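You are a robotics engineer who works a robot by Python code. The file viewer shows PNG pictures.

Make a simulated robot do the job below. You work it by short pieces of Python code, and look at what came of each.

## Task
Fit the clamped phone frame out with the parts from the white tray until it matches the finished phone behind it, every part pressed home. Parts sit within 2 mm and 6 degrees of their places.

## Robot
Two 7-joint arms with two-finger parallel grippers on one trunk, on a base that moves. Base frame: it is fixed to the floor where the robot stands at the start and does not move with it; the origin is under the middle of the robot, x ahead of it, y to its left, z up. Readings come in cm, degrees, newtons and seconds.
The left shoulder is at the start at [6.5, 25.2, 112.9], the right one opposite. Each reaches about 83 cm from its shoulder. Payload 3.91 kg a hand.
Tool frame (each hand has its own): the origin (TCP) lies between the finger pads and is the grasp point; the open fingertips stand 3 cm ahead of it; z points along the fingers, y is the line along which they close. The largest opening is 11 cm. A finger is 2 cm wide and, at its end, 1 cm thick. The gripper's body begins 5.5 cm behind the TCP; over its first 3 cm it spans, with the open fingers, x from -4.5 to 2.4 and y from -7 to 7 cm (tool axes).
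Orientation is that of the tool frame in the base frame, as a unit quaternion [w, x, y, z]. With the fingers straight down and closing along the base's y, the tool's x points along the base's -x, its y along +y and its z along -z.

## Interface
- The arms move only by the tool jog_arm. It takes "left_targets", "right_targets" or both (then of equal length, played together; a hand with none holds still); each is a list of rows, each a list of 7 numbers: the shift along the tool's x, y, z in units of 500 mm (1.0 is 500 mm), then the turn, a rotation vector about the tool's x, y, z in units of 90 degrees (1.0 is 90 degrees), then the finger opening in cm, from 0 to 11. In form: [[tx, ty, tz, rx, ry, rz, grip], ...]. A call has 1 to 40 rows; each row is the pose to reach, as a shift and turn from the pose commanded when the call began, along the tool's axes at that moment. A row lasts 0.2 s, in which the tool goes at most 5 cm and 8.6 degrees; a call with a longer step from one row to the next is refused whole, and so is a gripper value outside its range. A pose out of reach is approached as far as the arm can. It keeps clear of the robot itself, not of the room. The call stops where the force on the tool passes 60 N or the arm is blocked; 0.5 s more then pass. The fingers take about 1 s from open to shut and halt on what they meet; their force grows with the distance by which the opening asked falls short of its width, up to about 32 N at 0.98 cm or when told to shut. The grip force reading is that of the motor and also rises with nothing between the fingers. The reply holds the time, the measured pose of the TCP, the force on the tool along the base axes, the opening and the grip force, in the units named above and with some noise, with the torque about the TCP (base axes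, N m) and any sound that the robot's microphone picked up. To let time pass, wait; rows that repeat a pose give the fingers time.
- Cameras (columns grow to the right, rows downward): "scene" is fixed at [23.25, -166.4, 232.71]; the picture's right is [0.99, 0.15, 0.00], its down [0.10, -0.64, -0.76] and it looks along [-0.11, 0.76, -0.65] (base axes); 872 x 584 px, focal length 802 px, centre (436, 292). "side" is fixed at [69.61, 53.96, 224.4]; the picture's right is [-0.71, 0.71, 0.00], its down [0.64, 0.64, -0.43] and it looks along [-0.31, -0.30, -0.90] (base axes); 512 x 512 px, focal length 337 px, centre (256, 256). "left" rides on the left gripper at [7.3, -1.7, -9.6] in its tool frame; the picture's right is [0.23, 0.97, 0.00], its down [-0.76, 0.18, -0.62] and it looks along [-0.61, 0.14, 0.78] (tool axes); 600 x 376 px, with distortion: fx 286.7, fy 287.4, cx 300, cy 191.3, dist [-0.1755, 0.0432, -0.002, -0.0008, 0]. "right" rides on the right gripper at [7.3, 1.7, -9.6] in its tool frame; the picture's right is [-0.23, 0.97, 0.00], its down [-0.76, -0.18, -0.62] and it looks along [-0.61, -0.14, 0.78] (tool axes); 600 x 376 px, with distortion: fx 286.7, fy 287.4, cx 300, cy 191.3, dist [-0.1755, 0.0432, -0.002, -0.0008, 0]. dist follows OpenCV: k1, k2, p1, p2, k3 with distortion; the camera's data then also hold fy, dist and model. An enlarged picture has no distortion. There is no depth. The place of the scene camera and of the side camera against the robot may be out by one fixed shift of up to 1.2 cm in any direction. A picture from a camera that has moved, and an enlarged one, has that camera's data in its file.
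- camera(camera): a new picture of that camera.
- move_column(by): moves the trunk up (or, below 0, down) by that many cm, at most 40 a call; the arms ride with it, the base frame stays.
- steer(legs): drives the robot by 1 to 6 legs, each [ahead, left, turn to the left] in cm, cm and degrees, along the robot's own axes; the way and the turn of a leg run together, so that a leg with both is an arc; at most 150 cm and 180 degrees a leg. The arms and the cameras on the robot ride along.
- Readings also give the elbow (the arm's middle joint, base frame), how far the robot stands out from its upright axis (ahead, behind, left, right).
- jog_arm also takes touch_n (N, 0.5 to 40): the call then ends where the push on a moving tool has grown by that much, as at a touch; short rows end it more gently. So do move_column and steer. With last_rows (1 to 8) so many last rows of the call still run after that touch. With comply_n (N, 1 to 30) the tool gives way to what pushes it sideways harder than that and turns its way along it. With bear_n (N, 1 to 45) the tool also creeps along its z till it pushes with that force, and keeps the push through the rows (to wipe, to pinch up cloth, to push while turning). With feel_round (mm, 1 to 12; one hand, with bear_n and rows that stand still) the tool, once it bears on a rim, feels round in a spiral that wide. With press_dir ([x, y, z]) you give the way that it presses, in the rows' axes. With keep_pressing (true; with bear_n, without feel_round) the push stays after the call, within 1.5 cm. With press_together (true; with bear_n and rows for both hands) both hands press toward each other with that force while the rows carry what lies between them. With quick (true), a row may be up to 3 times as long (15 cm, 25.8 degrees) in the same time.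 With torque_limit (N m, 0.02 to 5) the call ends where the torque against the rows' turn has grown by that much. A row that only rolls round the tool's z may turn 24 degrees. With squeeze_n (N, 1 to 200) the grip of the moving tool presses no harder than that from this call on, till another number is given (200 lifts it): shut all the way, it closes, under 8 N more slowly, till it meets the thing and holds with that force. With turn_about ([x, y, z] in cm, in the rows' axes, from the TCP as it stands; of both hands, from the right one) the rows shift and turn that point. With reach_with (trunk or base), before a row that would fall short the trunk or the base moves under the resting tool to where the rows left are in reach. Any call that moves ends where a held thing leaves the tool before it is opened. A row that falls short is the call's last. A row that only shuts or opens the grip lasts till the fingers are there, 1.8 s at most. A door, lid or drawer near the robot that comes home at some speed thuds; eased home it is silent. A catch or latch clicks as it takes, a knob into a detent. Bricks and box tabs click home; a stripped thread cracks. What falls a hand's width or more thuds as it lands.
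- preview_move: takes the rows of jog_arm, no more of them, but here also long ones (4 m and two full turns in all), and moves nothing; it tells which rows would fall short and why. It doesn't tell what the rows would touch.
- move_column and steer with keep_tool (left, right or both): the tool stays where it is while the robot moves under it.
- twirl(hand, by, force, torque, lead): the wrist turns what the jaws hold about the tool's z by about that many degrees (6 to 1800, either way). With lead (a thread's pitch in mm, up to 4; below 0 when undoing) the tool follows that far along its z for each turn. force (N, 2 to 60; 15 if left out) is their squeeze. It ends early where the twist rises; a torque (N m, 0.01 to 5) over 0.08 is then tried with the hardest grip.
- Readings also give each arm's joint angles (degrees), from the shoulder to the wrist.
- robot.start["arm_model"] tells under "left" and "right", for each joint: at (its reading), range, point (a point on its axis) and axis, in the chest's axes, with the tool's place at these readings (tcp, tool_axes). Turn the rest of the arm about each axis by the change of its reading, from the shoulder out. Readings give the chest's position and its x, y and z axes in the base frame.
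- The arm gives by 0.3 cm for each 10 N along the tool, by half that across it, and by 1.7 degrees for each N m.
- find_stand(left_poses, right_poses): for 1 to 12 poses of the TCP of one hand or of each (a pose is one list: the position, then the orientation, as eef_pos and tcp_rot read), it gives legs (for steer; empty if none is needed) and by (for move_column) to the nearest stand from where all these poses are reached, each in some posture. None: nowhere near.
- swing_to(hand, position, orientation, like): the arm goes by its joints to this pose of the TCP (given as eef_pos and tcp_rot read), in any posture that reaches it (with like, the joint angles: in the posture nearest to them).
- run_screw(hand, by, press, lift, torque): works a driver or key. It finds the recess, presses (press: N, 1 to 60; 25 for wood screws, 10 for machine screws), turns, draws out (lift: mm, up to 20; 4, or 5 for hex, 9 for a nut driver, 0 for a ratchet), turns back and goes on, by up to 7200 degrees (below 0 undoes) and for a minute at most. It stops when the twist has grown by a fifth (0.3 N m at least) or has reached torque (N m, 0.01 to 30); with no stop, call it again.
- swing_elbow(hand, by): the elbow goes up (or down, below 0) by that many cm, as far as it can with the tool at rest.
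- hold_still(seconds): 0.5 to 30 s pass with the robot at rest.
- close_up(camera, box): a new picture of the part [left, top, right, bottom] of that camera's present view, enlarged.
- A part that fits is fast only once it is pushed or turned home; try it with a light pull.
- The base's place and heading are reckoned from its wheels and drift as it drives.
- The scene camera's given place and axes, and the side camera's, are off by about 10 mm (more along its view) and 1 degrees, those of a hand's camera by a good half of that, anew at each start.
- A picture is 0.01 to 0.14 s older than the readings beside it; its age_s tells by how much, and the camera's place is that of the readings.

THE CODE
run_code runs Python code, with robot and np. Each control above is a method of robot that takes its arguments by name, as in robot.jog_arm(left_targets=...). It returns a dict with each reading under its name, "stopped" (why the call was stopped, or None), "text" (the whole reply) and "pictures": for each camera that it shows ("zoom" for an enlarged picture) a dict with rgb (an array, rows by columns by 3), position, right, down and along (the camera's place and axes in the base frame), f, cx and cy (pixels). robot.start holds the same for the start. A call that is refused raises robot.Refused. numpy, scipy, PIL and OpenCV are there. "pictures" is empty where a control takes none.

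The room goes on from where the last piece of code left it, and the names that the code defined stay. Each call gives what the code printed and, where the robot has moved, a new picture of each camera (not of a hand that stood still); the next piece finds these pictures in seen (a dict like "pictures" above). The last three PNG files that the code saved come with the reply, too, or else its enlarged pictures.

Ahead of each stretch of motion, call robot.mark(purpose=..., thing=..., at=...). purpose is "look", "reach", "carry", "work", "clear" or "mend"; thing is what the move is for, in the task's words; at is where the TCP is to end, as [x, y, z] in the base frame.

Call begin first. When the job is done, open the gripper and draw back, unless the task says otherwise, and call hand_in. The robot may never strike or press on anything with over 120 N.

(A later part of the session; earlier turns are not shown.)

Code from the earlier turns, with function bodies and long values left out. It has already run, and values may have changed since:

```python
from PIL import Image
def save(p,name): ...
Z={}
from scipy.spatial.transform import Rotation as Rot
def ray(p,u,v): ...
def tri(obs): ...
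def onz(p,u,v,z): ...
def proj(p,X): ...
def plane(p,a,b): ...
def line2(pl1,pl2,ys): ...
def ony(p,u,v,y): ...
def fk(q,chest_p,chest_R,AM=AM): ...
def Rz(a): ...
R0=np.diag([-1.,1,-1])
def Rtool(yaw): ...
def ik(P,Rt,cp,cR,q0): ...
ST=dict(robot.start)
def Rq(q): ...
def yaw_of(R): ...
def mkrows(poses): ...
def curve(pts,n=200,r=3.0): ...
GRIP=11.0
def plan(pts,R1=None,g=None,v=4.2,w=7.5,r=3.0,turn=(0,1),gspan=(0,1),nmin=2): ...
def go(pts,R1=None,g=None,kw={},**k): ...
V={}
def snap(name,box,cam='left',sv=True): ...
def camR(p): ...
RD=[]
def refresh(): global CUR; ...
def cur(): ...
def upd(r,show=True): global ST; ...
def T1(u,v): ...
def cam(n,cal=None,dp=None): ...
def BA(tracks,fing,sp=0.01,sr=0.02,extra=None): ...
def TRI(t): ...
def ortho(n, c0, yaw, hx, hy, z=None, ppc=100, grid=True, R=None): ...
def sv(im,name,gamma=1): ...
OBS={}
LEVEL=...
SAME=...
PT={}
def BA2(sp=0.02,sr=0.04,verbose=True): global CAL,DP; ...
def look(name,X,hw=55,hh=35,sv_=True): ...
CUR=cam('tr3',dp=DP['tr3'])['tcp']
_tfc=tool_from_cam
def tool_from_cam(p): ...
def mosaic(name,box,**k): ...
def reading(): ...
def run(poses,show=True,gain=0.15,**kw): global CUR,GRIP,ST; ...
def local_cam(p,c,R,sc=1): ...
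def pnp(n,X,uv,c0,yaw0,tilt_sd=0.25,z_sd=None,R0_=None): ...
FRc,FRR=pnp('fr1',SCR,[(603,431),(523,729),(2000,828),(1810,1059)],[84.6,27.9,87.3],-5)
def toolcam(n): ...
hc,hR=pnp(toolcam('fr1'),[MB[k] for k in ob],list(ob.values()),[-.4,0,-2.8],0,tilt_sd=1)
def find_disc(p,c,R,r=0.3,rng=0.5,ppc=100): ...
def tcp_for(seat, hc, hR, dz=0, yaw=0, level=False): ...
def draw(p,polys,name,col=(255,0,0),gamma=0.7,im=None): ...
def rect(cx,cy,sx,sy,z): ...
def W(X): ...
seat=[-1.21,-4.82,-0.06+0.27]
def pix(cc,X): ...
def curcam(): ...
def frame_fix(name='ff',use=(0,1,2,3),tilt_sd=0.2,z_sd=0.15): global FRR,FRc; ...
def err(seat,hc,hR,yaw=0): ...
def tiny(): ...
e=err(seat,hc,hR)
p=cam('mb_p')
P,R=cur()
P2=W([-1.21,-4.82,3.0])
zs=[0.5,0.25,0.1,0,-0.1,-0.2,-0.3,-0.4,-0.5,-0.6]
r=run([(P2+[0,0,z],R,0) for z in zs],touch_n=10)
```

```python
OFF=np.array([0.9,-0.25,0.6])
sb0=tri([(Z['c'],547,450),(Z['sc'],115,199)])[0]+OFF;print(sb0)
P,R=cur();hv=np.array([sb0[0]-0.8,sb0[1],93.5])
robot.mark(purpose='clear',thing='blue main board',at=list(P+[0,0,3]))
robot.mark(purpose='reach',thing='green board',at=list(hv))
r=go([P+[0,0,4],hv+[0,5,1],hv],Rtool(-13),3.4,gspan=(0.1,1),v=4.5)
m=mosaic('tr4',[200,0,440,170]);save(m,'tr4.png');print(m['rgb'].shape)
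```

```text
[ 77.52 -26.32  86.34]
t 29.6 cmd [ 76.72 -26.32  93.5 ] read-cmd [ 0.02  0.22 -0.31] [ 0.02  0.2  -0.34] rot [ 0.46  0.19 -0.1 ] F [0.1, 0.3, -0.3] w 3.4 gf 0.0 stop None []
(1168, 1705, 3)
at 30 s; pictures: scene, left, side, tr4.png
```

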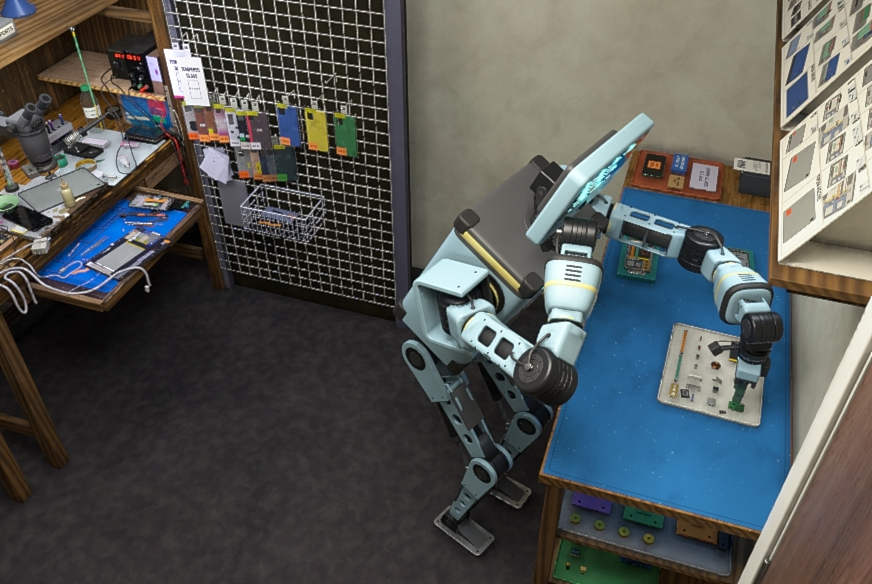

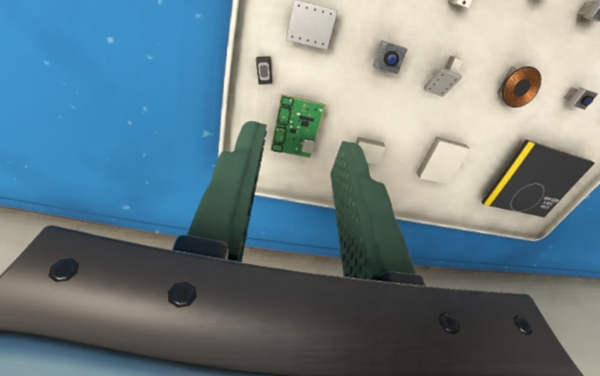

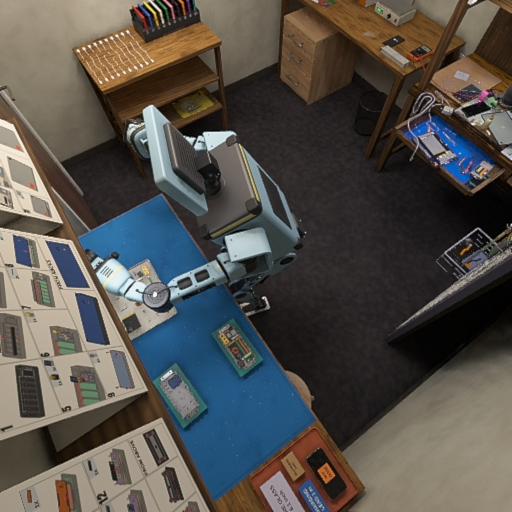

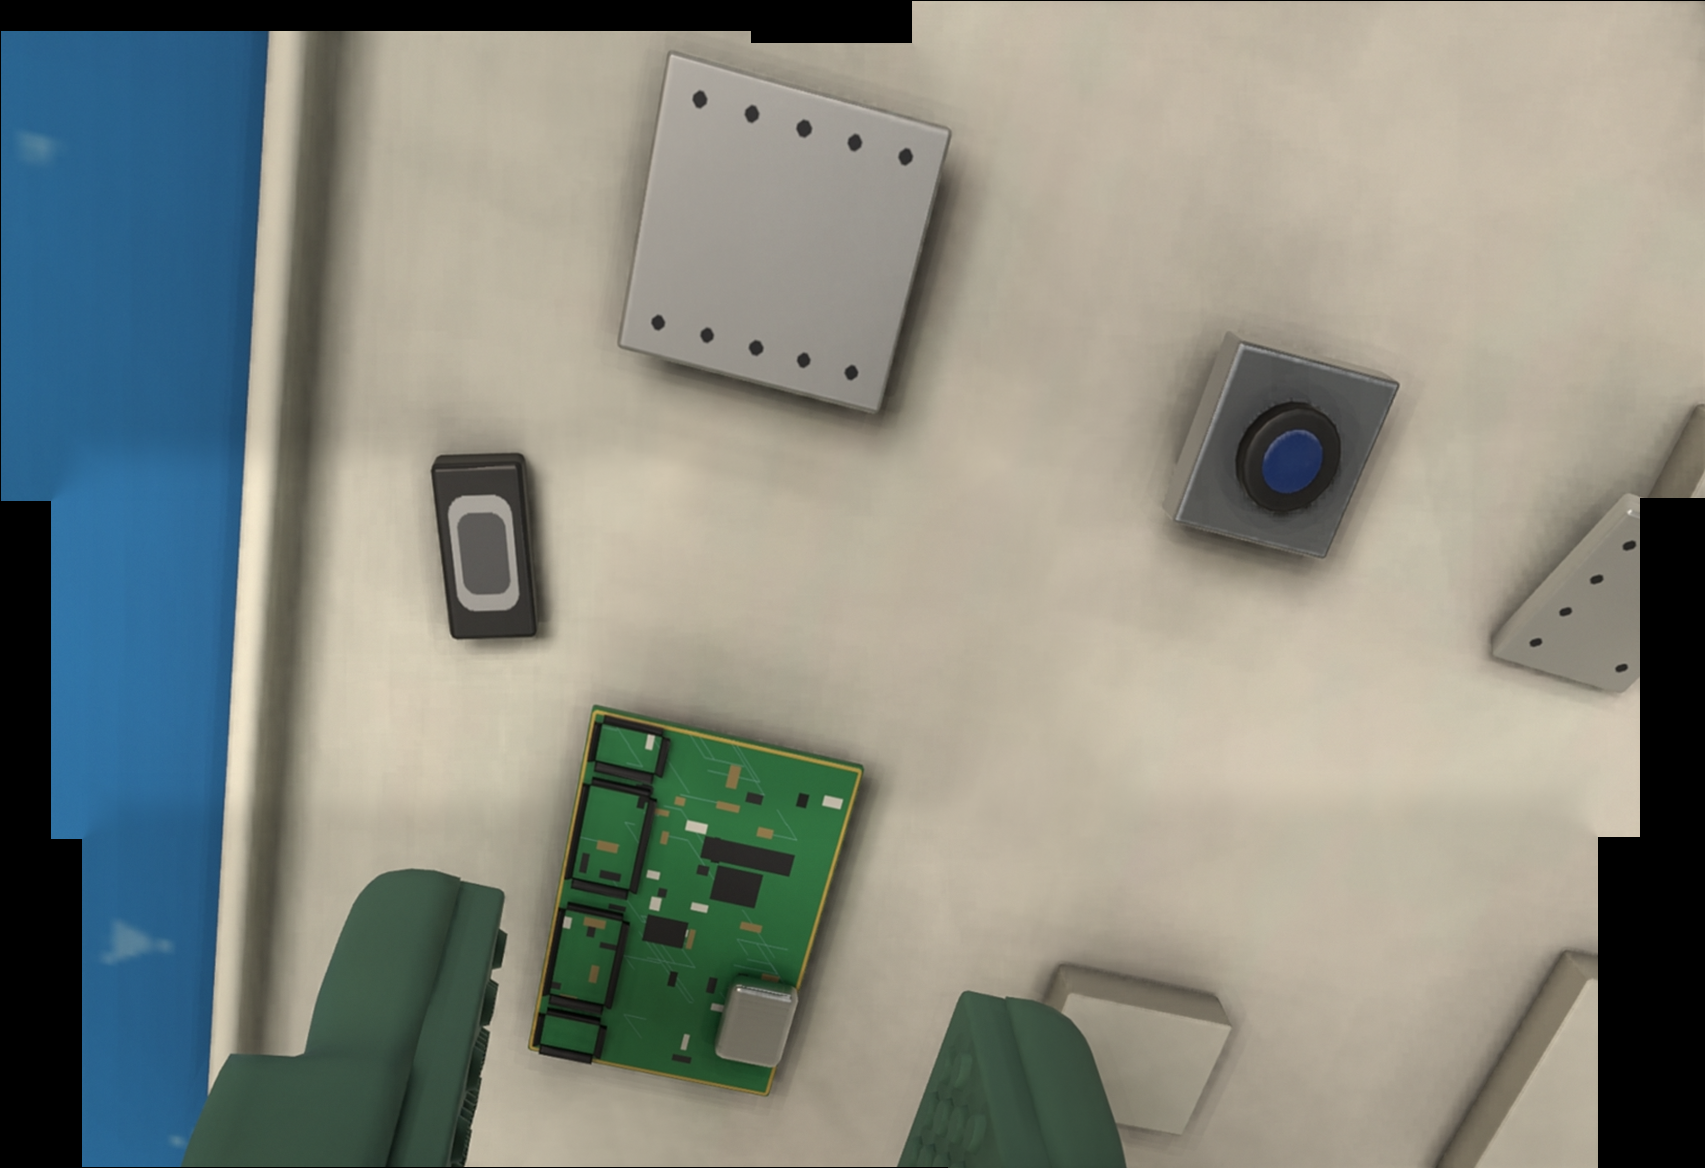

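```python
def reading():
    p,R=_tfc(robot.camera(camera='left')['pictures']['left'])
    p2=np.array(ST['left_eef_pos'],float);R2=Rq(ST['left_tcp_rot'])
    return (p+p2)/2,Rot.from_rotvec(0.45*Rot.from_matrix(R2@R.T).as_rotvec()).as_matrix()@R
def run(poses,show=True,gain=None,**kw):
    global GRIP,CUR,ST
    P0,_=cur();r=robot.jog_arm(left_targets=mkrows(poses),**kw);GRIP=poses[-1][2]
    ST={**ST,**{k:v for k,v in r.items() if k!='pictures'}}
    p,R=reading();P1,R1,_=poses[-1];P1=np.array(P1,float)
    dp=p-P1;dr=Rot.from_matrix(R@R1.T).as_rotvec()
    g=1.0 if (gain is None or r['stopped']) else gain
    CUR=(P1+g*dp,Rot.from_rotvec(g*dr).as_matrix()@R1);RD.append((P0,P1,R1,p,R,ST['left_joint angles']))
    if show:
        extra=[l[:60] for l in r['text'].split('\n') if not l.startswith(('left_','right_','t:','trunk','robot x','stands','chest','left joints allow'))]
        print('t',ST['t'],'at',p,'err',dp,'rot',np.degrees(dr),'F',ST['left_wrist_force'],'w',ST['left_width'],'gf',ST['left_grip_force'],extra)
    return r
CUR=reading();V['tr4']['C']=cur();print(cur()[0])
m=mosaic('tr5',[405,0,600,225]);save(m,'tr5.png');print(m['rgb'].shape)
```

```text
[ 76.74 -26.11  93.17]
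(1677, 1554, 3)
at 30 s; pictures: tr5.png
```

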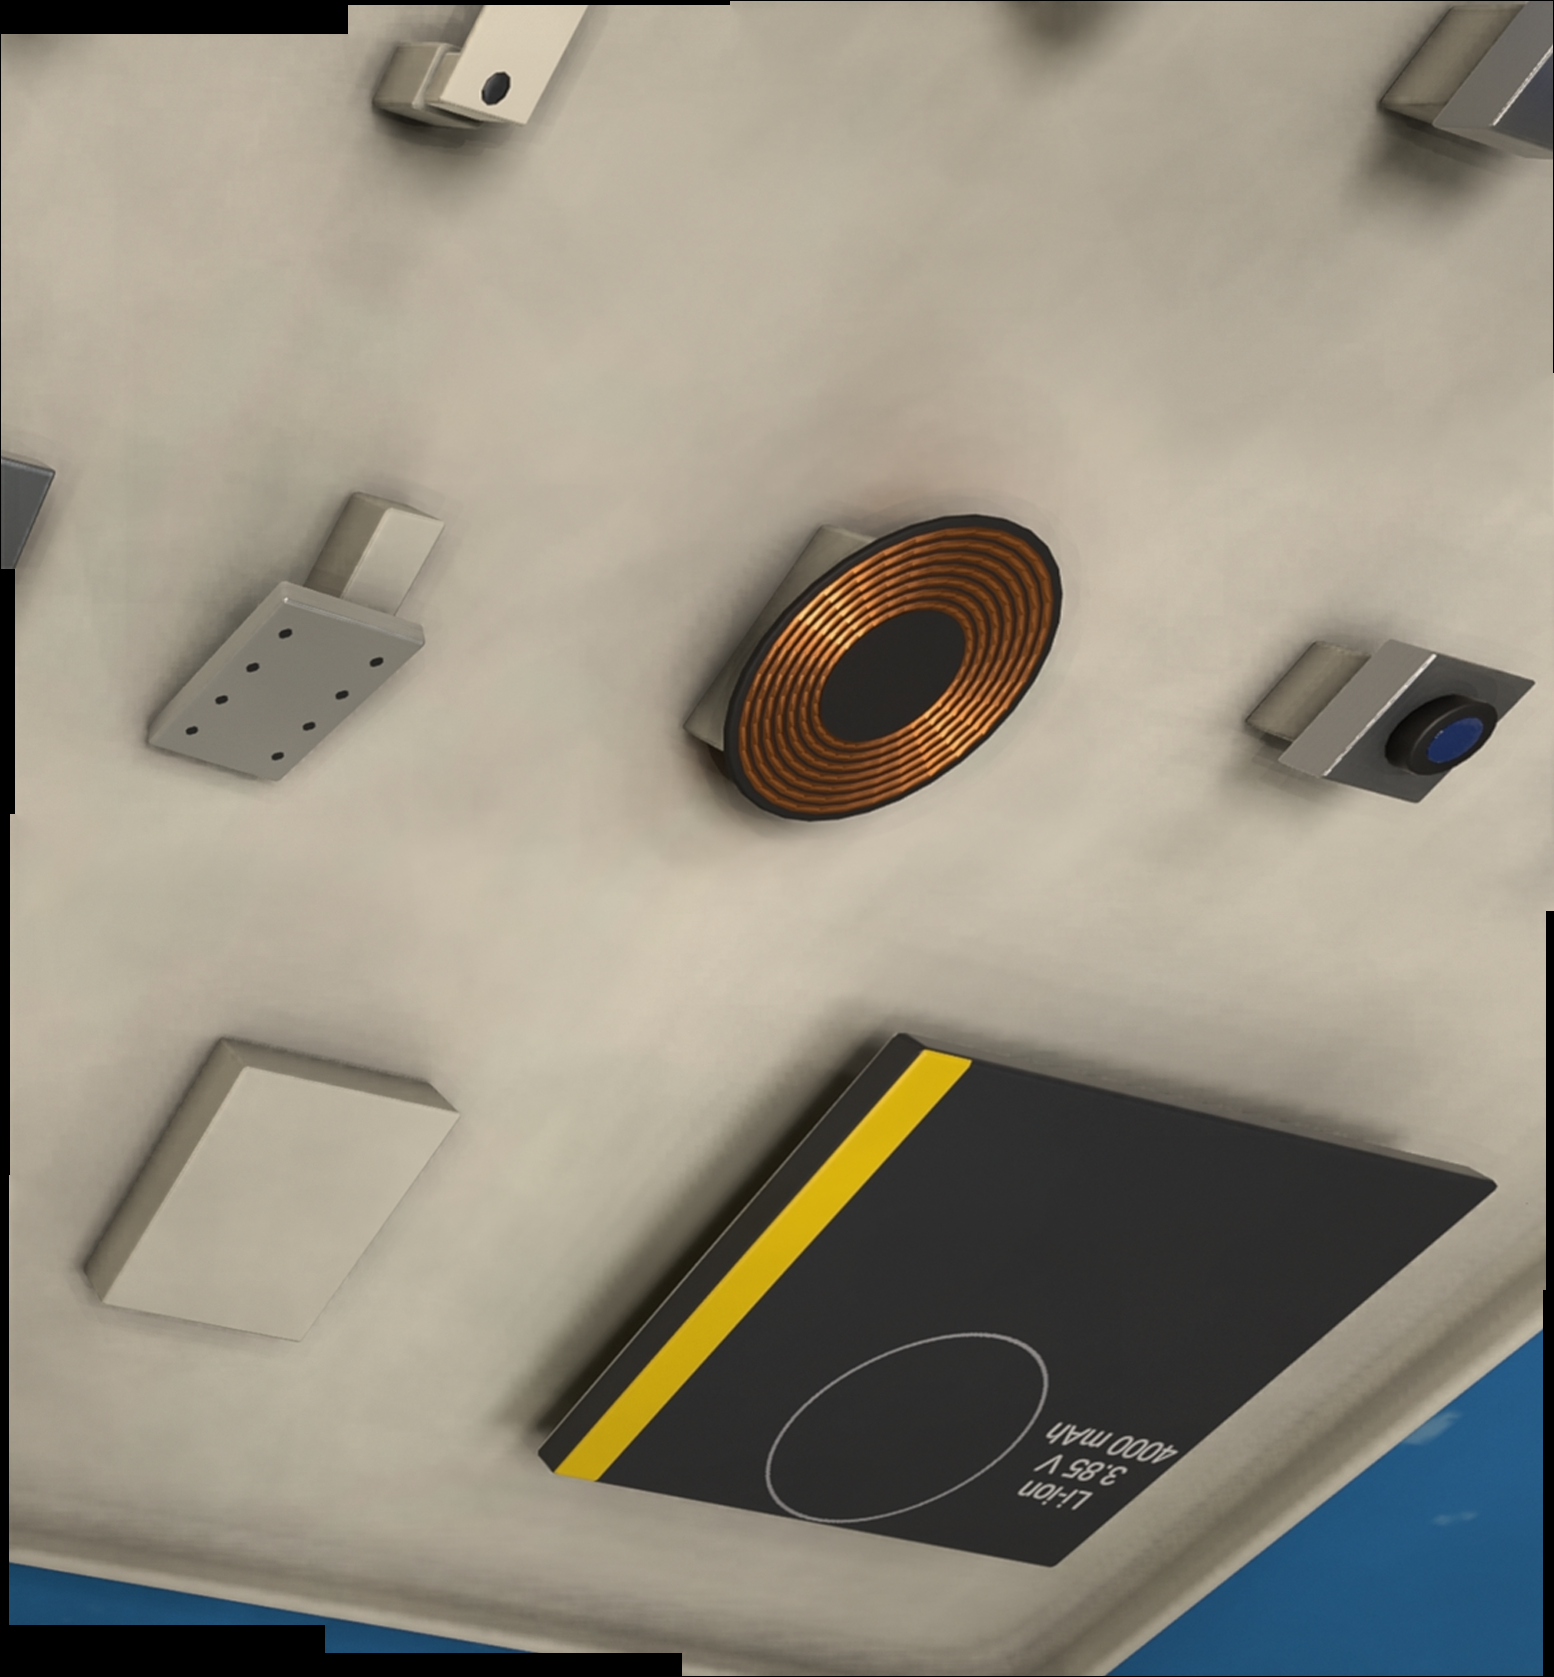

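```python
def T5(u,v): return ('tr4',u-V['tr5']['cx']+V['tr4']['cx'],v-V['tr5']['cy']+V['tr4']['cy'])
def T4(u,v): return ('tr4',u,v)
def addobs(k,*os_):
    for o in os_: OBS[k]=[x for x in OBS.get(k,[]) if x[0]!=o[0]]+[o]
for k,o in {'Tbat_y1':T5(924,1050),'Tbat_y2':T5(972,1060),'Tbat_y3':T5(596,1481),'Tbat_y4':T5(554,1472),'Tbatfar':T5(1054,1567),'Tmc1':T5(1435,654),'Tmc2':T5(1535,682),'Tmc3':T5(1418,803),'Tmc4':T5(1323,775)}.items(): addobs(k,o)
new={'TshL_d1':(T1(501,691),T4(699,99)),'TshL_d5':(T1(602,662),T4(905,156)),'TshL_d6':(T1(580,793),T4(657,322)),'TshL_d10':(T1(677,766),T4(851,372)),
'Tbc1':(T1(811,654),T4(1240,343)),'Tbc2':(T1(900,629),T4(1399,383)),'Tbc4':(T1(875,752),T4(1174,518)),'Tbcl':(T1(877,699),T4(1292,461)),
'Tss1':(T1(1115,630),T5(285,633)),'Tss2':(T1(1178,615),T5(376,662)),'Tss3':(T1(1224,676),T5(277,756)),'Tss4':(T1(1164,690),T5(191,730)),
'TB1':(T1(1383,851),T5(245,1066)),'TB2':(T1(1545,811),T5(460,1112)),'TB3':(T1(1607,988),T5(300,1341)),'TB4':(T1(1458,1021),T5(104,1301)),
'Tb1':(T1(1112,999),T4(1069,993)),'Tb2':(T1(1213,974),T4(1231,1024)),'Tb3':(T1(1254,1046),T4(1181,1134)),
'Tcoil':(T1(1492,445),T5(892,676)),'TbrW2':(T1(897,337),T5(496,88)),'Tmcl':(T1(1852,283),T5(1455,739)),'Tpost1':(T1(1115,531),T5(386,508)),'Tpost2':(T1(1149,522),T5(444,521)),'Tear1':(T1(586,901),T4(432,468)),'TBf':(T1(1551,794),T5(430,1081))}
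for k,v in new.items(): addobs(k,*v)
LEVEL+=[['TshL_d1','TshL_d5','TshL_d6','TshL_d10'],['Tbc1','Tbc2','Tbc4','Tmc1'],['TB1','TB2','TB3','TB4','Tb1','Tb2','Tb3']]
SAME+=[('F','T','shL_d1','shL_d10'),('F','T','shL_d5','shL_d6')]
s=BA2(0.05,0.1)
for k in ['Tbat_y1','Tbat_y4','Tmc1','Tmb1','Tor0']+list(new): print(k,PT[k])
print('screw dist',np.linalg.norm(PT['Fscr1']-PT['Fscr3']))
SB=rect(0,0,3.66,2.61,0)
sbc,sbR=pnp(cam('tr4',dp=DP['tr4']),SB,[(594,710),(529,1049),(769,1096),(864,769)],[77.5,-26.3,86.3],-13)
```

```text
cal [-0.472, 0.156, 0.738, 0.229, 0.022, -0.023, 0.971, 0.085] sd [0.036, 0.024, 0.051, 0.073, 0.098, 0.089, 0.009, 0.019] rms 0.40196280546220287 max 2.0741003803555222
fin1 [-0.024, 0.009, -0.039, 0.037, 0.014, -0.009]
fin2 [0.024, -0.009, 0.039, 0.019, -0.013, -0.012]
tr1 [0.02, 0.014, -0.006, -0.042, 0.022, 0.044]
tr2 [0.037, -0.092, -0.048, -0.052, -0.003, -0.006]
tr3 [-0.028, 0.096, 0.06, 0.064, -0.033, -0.018]
tr4 [-0.027, -0.016, -0.002, 0.004, 0.029, 0.011]
Tbat_y1 [ 77.76 -10.58  86.62]
Tbat_y4 [ 83.35 -11.85  86.63]
Tmc1 [73.99 -8.35 86.66]
Tmb1 [75.35 -6.48 86.33]
Tor0 [71.07 -7.07 86.67]
TshL_d1 [ 70.75 -26.19  86.44]
TshL_d5 [ 71.1  -24.62  86.44]
TshL_d6 [ 72.22 -26.52  86.44]
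TshL_d10 [ 72.57 -24.95  86.44]
Tbc1 [ 72.31 -21.89  86.66]
Tbc2 [ 72.6  -20.56  86.67]
Tbc4 [ 73.64 -22.18  86.65]
Tbcl [ 73.12 -21.38  86.93]
Tss1 [ 73.89 -18.18  86.47]
Tss2 [ 74.12 -17.32  86.47]
Tss3 [ 75.13 -17.59  85.87]
Tss4 [ 74.9  -18.46  85.86]
TB1 [ 78.2  -17.02  86.16]
TB2 [ 78.74 -14.58  86.16]
TB3 [ 81.73 -15.25  86.16]
TB4 [ 81.18 -17.68  86.16]
Tb1 [ 78.37 -22.35  86.16]
Tb2 [ 78.73 -20.61  86.16]
Tb3 [ 80.1  -20.9   86.16]
Tcoil [ 74.29 -12.59  86.28]
TbrW2 [ 70.14 -18.03  86.69]
Tmcl [74.63 -7.94 86.92]
Tpost1 [ 72.97 -17.5   86.14]
Tpost2 [ 73.07 -17.    86.2 ]
Tear1 [ 73.43 -28.51  85.89]
TBf [ 78.76 -14.56  85.48]
screw dist 17.65623769266422
pnp [77.466, -26.3, 86.272, -12.74, -0.109, -0.165] res px [-1.4 -0.3 -0.1 -0.7  0.9 -0.8  0.8  1.6]
at 30 s; pictures: none, as the robot has not moved
```

```python
def up(R): return R@R0
def pick(P,R,w,sq=8,via=None,pre=0.45,v=4.5,close=True):
    P=np.array(P,float);ax=-R[:,2]
    pts=(via or [])+[P+ax*2.2,P+ax*pre]
    go(pts,R,w,v=v,turn=(0.05,0.8),gspan=(0.1,1),r=2.0,nmin=4)
    if close: grab(P,R,w,sq)
def grab(P,R,w,sq=8):
    P0,Rc=cur();mid=P+R[:,2]*((P0-P)@R[:,2])*0.4
    return run([(mid,R,w),(P,R,w),(P,R,0)],squeeze_n=sq,gain=0.5)
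tg=np.array([sbc[0],sbc[1],86.28-0.16+3]);Rg=Rtool(-12.74)
robot.mark(purpose='reach',thing='green board',at=list(tg))
pick(tg,Rg,3.4,v=1.6)
m=look('sb_h',tg+[0,0,-2.85],48,50)
hc,hR=None,None
print(proj(cam('sb_h'),sbc+SB@sbR.T))
```

```text
t 30.9 at [ 77.38 -26.43  89.48] err [-0.09 -0.13 -0.09] rot [0.25 0.14 0.24] F [-0.6, 0.3, 0.2] w 3.4 gf 0.1 []
t 32.5 at [ 77.55 -26.24  89.  ] err [ 0.09  0.06 -0.12] rot [-0.23  0.1  -0.28] F [0.5, 0.2, -0.4] w 2.54 gf 8.7 []
[[180.28  46.33]
 [ 99.87 457.42]
 [402.13 514.32]
 [533.73 125.08]]
at 33 s; pictures: scene, left, side, sb_h.png
```

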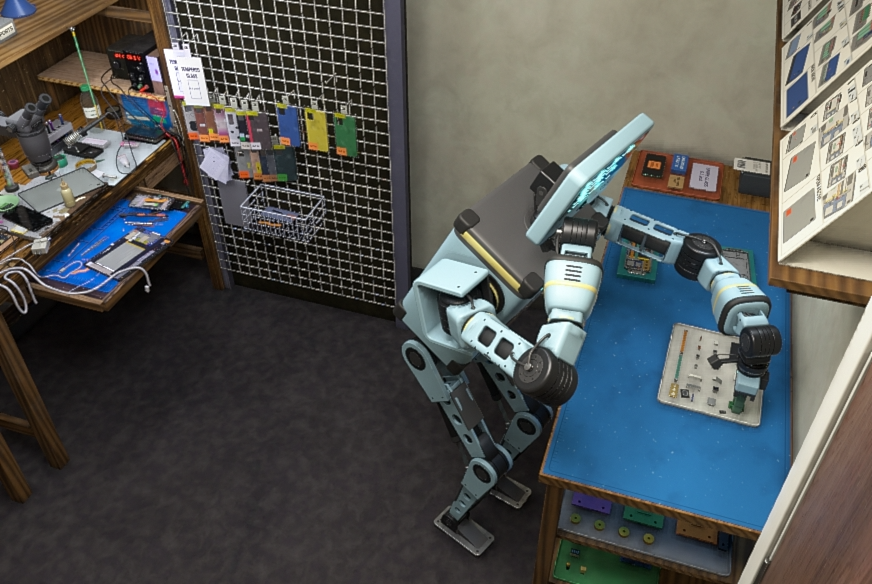

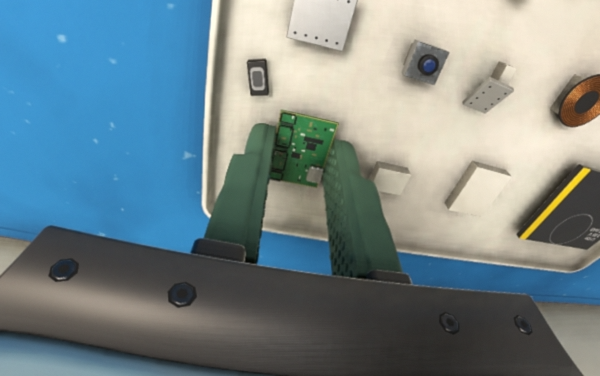

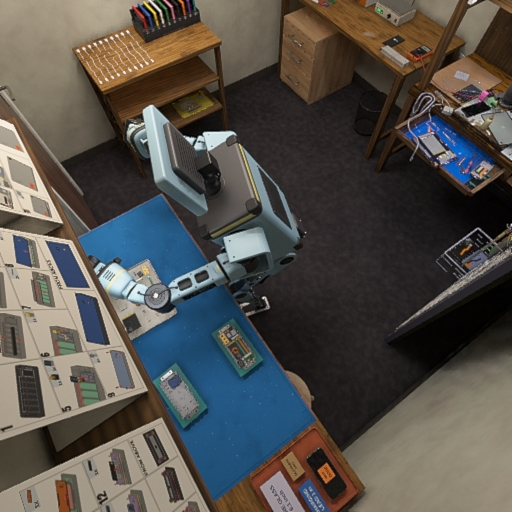

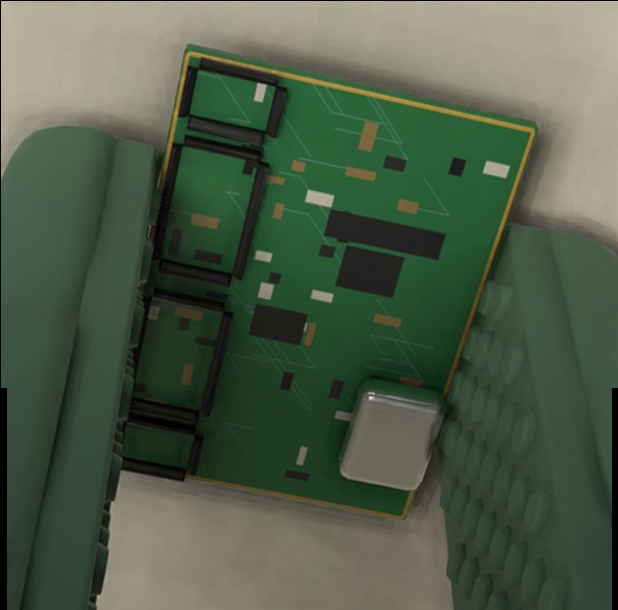

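```python
hc,hR=pnp(toolcam('sb_h'),SB[[0,2,3]],[(185,50),(406,519),(538,127)],[0,0,-2.76],0,tilt_sd=0.3,z_sd=0.05)
def carry(seat,hc,hR,yaw=0,pre=0.4,lift=3.0,via=None,thing='',turn=(0.08,0.85)):
    P,R=cur();P1,R1=tcp_for(seat,hc,hR,0,yaw)
    robot.mark(purpose='carry',thing=thing,at=list(P1))
    top=max(P[2]+lift,P1[2]+2.6)
    go([[P[0],P[1],top]]+(via or [])+[[P1[0],P1[1],top],P1+[0,0,pre]],R1,v=4.5,r=2.0,turn=turn)
    frame_fix();return err(seat,hc,hR,yaw)
def seat_at(X,Y,tipZ,hc): return np.array([X,Y,tipZ+3+hc[2]])
seat=seat_at(-1.55,6.32,0.41,hc)
e=carry(seat,hc,hR,thing='green board',pre=0.45)
m=look('p',W(seat),55,50,False);p=cam('p');P,R=cur()
draw(p,[P+up(R)@hc+SB@(up(R)@hR).T],'p.png');
```

```text
pnp [-0.035, 0.001, -2.746, 0.187, -0.013, -0.272] res px [-0.7 -0.3  0.3 -1.   0.5  1.1]
t 33.3 at [ 77.52 -26.24  89.32] err [ -6.53 -60.37  -1.88] rot [-0.27 -0.03 -7.57] F [-0.7, 0.6, 0.0] w 2.56 gf 8.4 ['stops so far: 1', 'stopped in row 2 (right hand): the arm was blocked (arm near']

too few screws
part-seat (frame axes) [ -1.01 -60.72  -1.42] yaw -7.57 tip Z -1.01
at 33 s; pictures: scene, side, p.png
```

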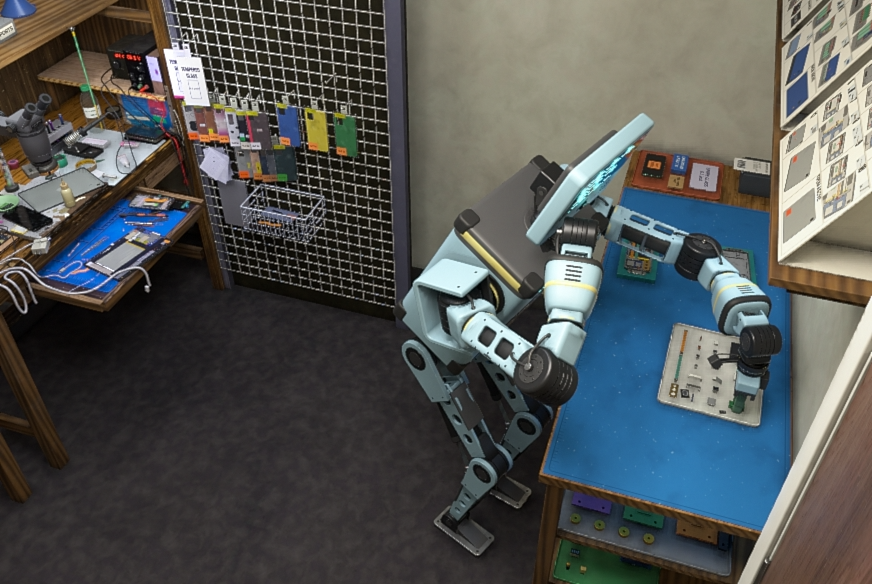

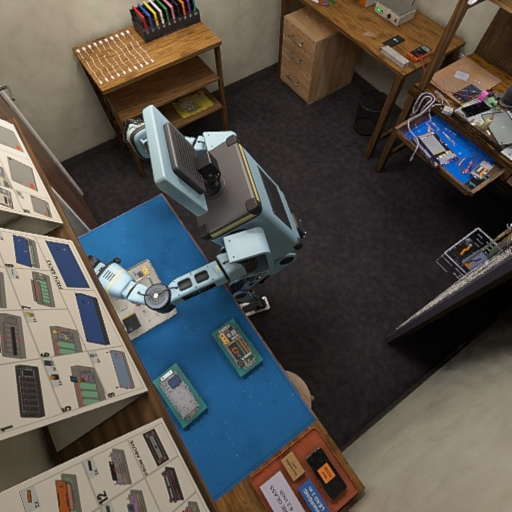

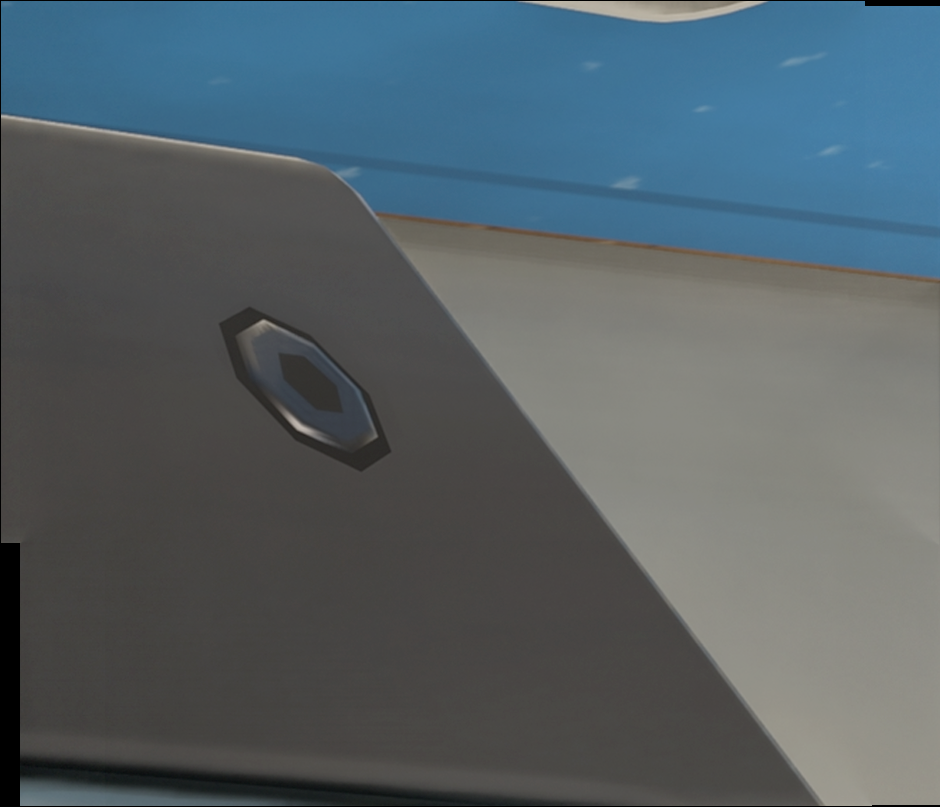

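```python
print(ST['text'])
r=robot.close_up(camera='scene',box=[460,100,700,420]);save(r['pictures']['zoom'],'x1.png')
r=robot.close_up(camera='side',box=[100,80,300,280]);save(r['pictures']['zoom'],'x2.png')
```

```text
t: 33.3
left_eef_pos: [77.58, -26.3, 89.31]
left_tcp_rot: [0.0, 0.113, 0.994, -0.003]
left_wrist_force: [-0.7, 0.6, 0.0]
left_moment: [-0.01, -0.01, -0.04]
left_width: 2.56
left_grip_force: 8.4
left_joint angles: [110.2, 15.8, -83.7, 61.4, 81.7, -90.0, 62.2]
left_elbow: [66.74, 2.68, 108.55]
right_eef_pos: [33.99, -29.35, 116.72]
right_tcp_rot: [-0.001, 0.259, 0.966, 0.0]
right_wrist_force: [-0.7, -0.3, -0.7]
right_moment: [-0.01, -0.01, -0.01]
right_width: 11.01
right_grip_force: 0.0
right_joint angles: [129.5, 27.0, -50.2, 128.9, -50.2, 115.4, -65.0]
right_elbow: [29.16, -56.07, 120.69]
left joints allow a turn about the tool's z of: [230.0, -110.0]
trunk travel left (down, up): [-39.0, 12.5]
robot x, y, heading: [16.75, -4.86, -29.9]
stands out: [68.2, 29.5, 38.6, 45.8]
chest position: [21.43, -7.3, 113.43]
chest axes: [[0.7665, -0.4422, -0.4658], [0.4997, 0.8662, 0.0], [0.4034, -0.2327, 0.8849]]
stops so far: 1
stopped in row 2 (right hand): the arm was blocked (arm near the robot's body); the commanded pose is now the measured one
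at 33 s; pictures: x1.png, x2.png
```

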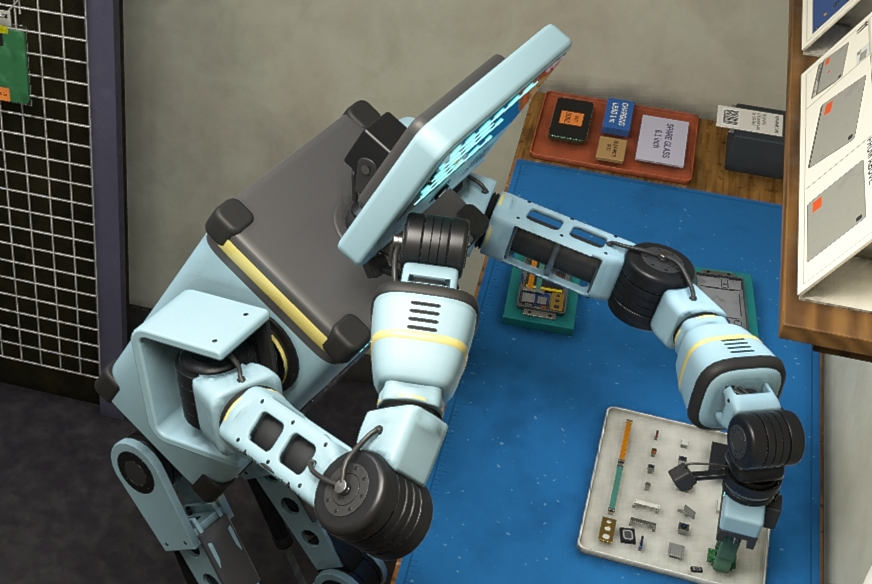

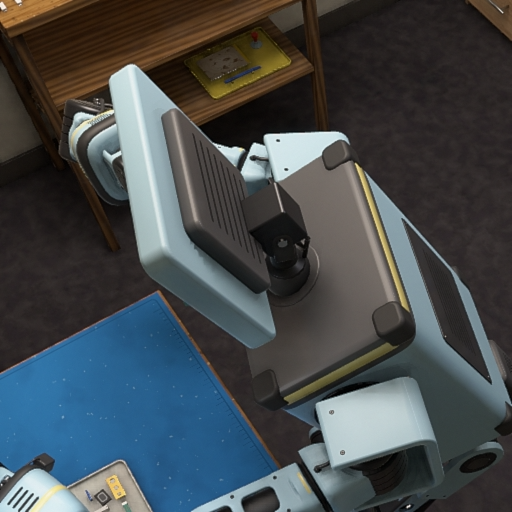

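```python
es=[0.08,0.27,0.5,0.73,0.92,1.0]
rows=[[-4*e/50,-12*e/50,14*e/50,0,0,0,11] for e in es]
print(robot.preview_move(right_targets=rows)['text'])
robot.mark(purpose='mend',thing='idle right hand, too near the head',at=[31.5,-41.8,103])
r=robot.jog_arm(right_targets=rows);print(r['text']);ST={**ST,**{k:v for k,v in r.items() if k!='pictures'}};CUR=reading();tiny()
```

```text
right hand would fall short: row 3, 4, 5, 6 (row 3: the arm would meet the robot's body; short by 1.4 cm and 0.0 degrees; another posture of the arm reaches the last pose; with reach_with the robot looks for a place from which the rows are in reach)
t: 34.4
left_eef_pos: [77.59, -26.25, 89.36]
left_tcp_rot: [-0.001, 0.113, 0.994, -0.004]
left_wrist_force: [0.9, 0.0, -1.2]
left_moment: [-0.02, 0.05, 0.02]
left_width: 2.54
left_grip_force: 9.1
left_joint angles: [110.9, 16.0, -83.5, 61.9, 81.9, -90.5, 62.4]
left_elbow: [67.1, 2.9, 108.36]
right_eef_pos: [33.11, -35.17, 110.14]
right_tcp_rot: [0.0, 0.258, 0.966, 0.001]
right_wrist_force: [0.2, 0.4, -0.5]
right_moment: [0.0, 0.03, 0.01]
right_width: 11.01
right_grip_force: 0.1
right_joint angles: [131.2, 46.8, -63.8, 137.5, -56.5, 106.0, -82.3]
right_elbow: [19.67, -61.17, 119.21]
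right hand out of reach, approached as far as the arm can: row 3 (row 3: the arm would meet the robot's body; short by 1.0 cm and 0.0 degrees)
right joints allow a turn about the tool's z of: [270.0, -90.0]
trunk travel left (down, up): [-39.0, 12.5]
robot x, y, heading: [16.75, -4.86, -29.9]
stands out: [68.2, 29.6, 38.8, 55.0]
chest position: [21.4, -7.21, 113.21]
chest axes: [[0.764, -0.4409, -0.471], [0.4997, 0.8662, -0.0004], [0.4082, -0.2351, 0.8821]]
stops so far: 1
at 34 s; pictures: scene, right, side, n.png
```

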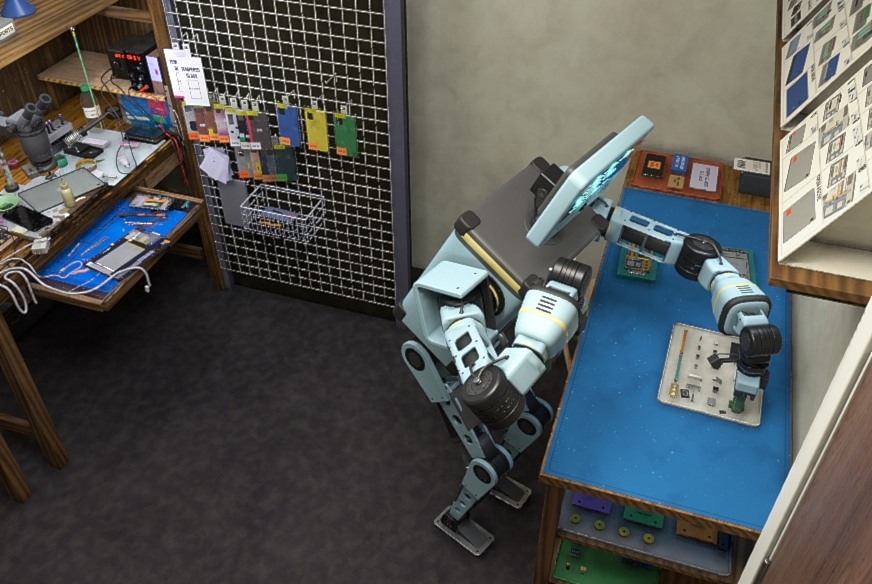

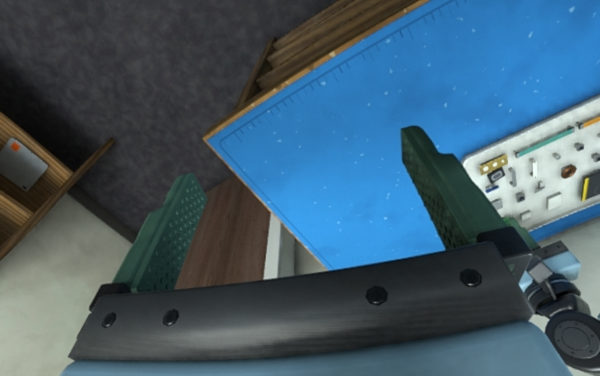

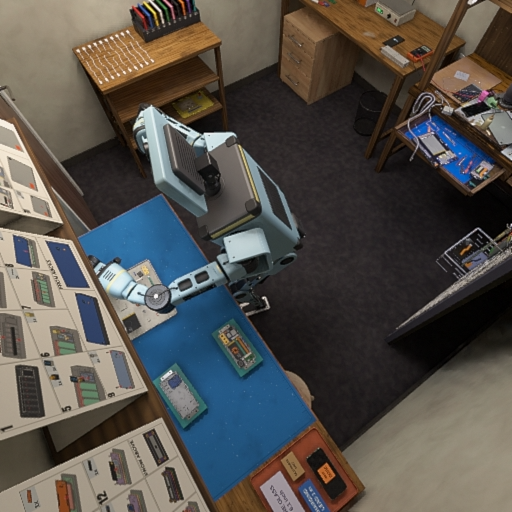

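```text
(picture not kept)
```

```python
rows=[[-10*e/50,-3*e/50,3*e/50,0,0,0,11] for e in [0.15,0.5,0.85,1]]
t=robot.preview_move(right_targets=rows)['text'];print(t)
assert t.startswith('every row')
robot.mark(purpose='mend',thing='idle right hand, too near the body',at=[40.3,-42.8,107])
r=robot.jog_arm(right_targets=rows);print(r['stopped'],r['right_eef_pos'],r['right_elbow']);ST={**ST,**{k:v for k,v in r.items() if k!='pictures'}};CUR=reading()
_go=go
def go(*a,**k):
    r=_go(*a,**k)
    if r['stopped'] and 'touch_n' not in k.get('kw',{}): raise RuntimeError(r['text'][-300:])
    return r
e=carry(seat,hc,hR,thing='green board',pre=0.45)
m=look('p',W(seat),55,50,False);p=cam('p');P,R=cur()
draw(p,[P+up(R)@hc+SB@(up(R)@hR).T],'p.png');
```

```text
every row is in reach
None [40.22, -42.73, 107.44] [18.15, -62.0, 118.05]
t 39.5 at [84.12 34.25 91.  ] err [ 0.07  0.13 -0.2 ] rot [0.1  0.24 0.01] F [0.2, 0.1, -1.1] w 2.55 gf 8.6 ['stops so far: 1']
 s1 q0.71 sd0.019 ok; s2 q0.39 sd0.046 NO; s3 q0.45 sd0.047 NO;
too few screws
part-seat (frame axes) [0.04 0.14 0.25] yaw 0.01 tip Z 0.66
at 40 s; pictures: scene, right, left, side, p.png
```

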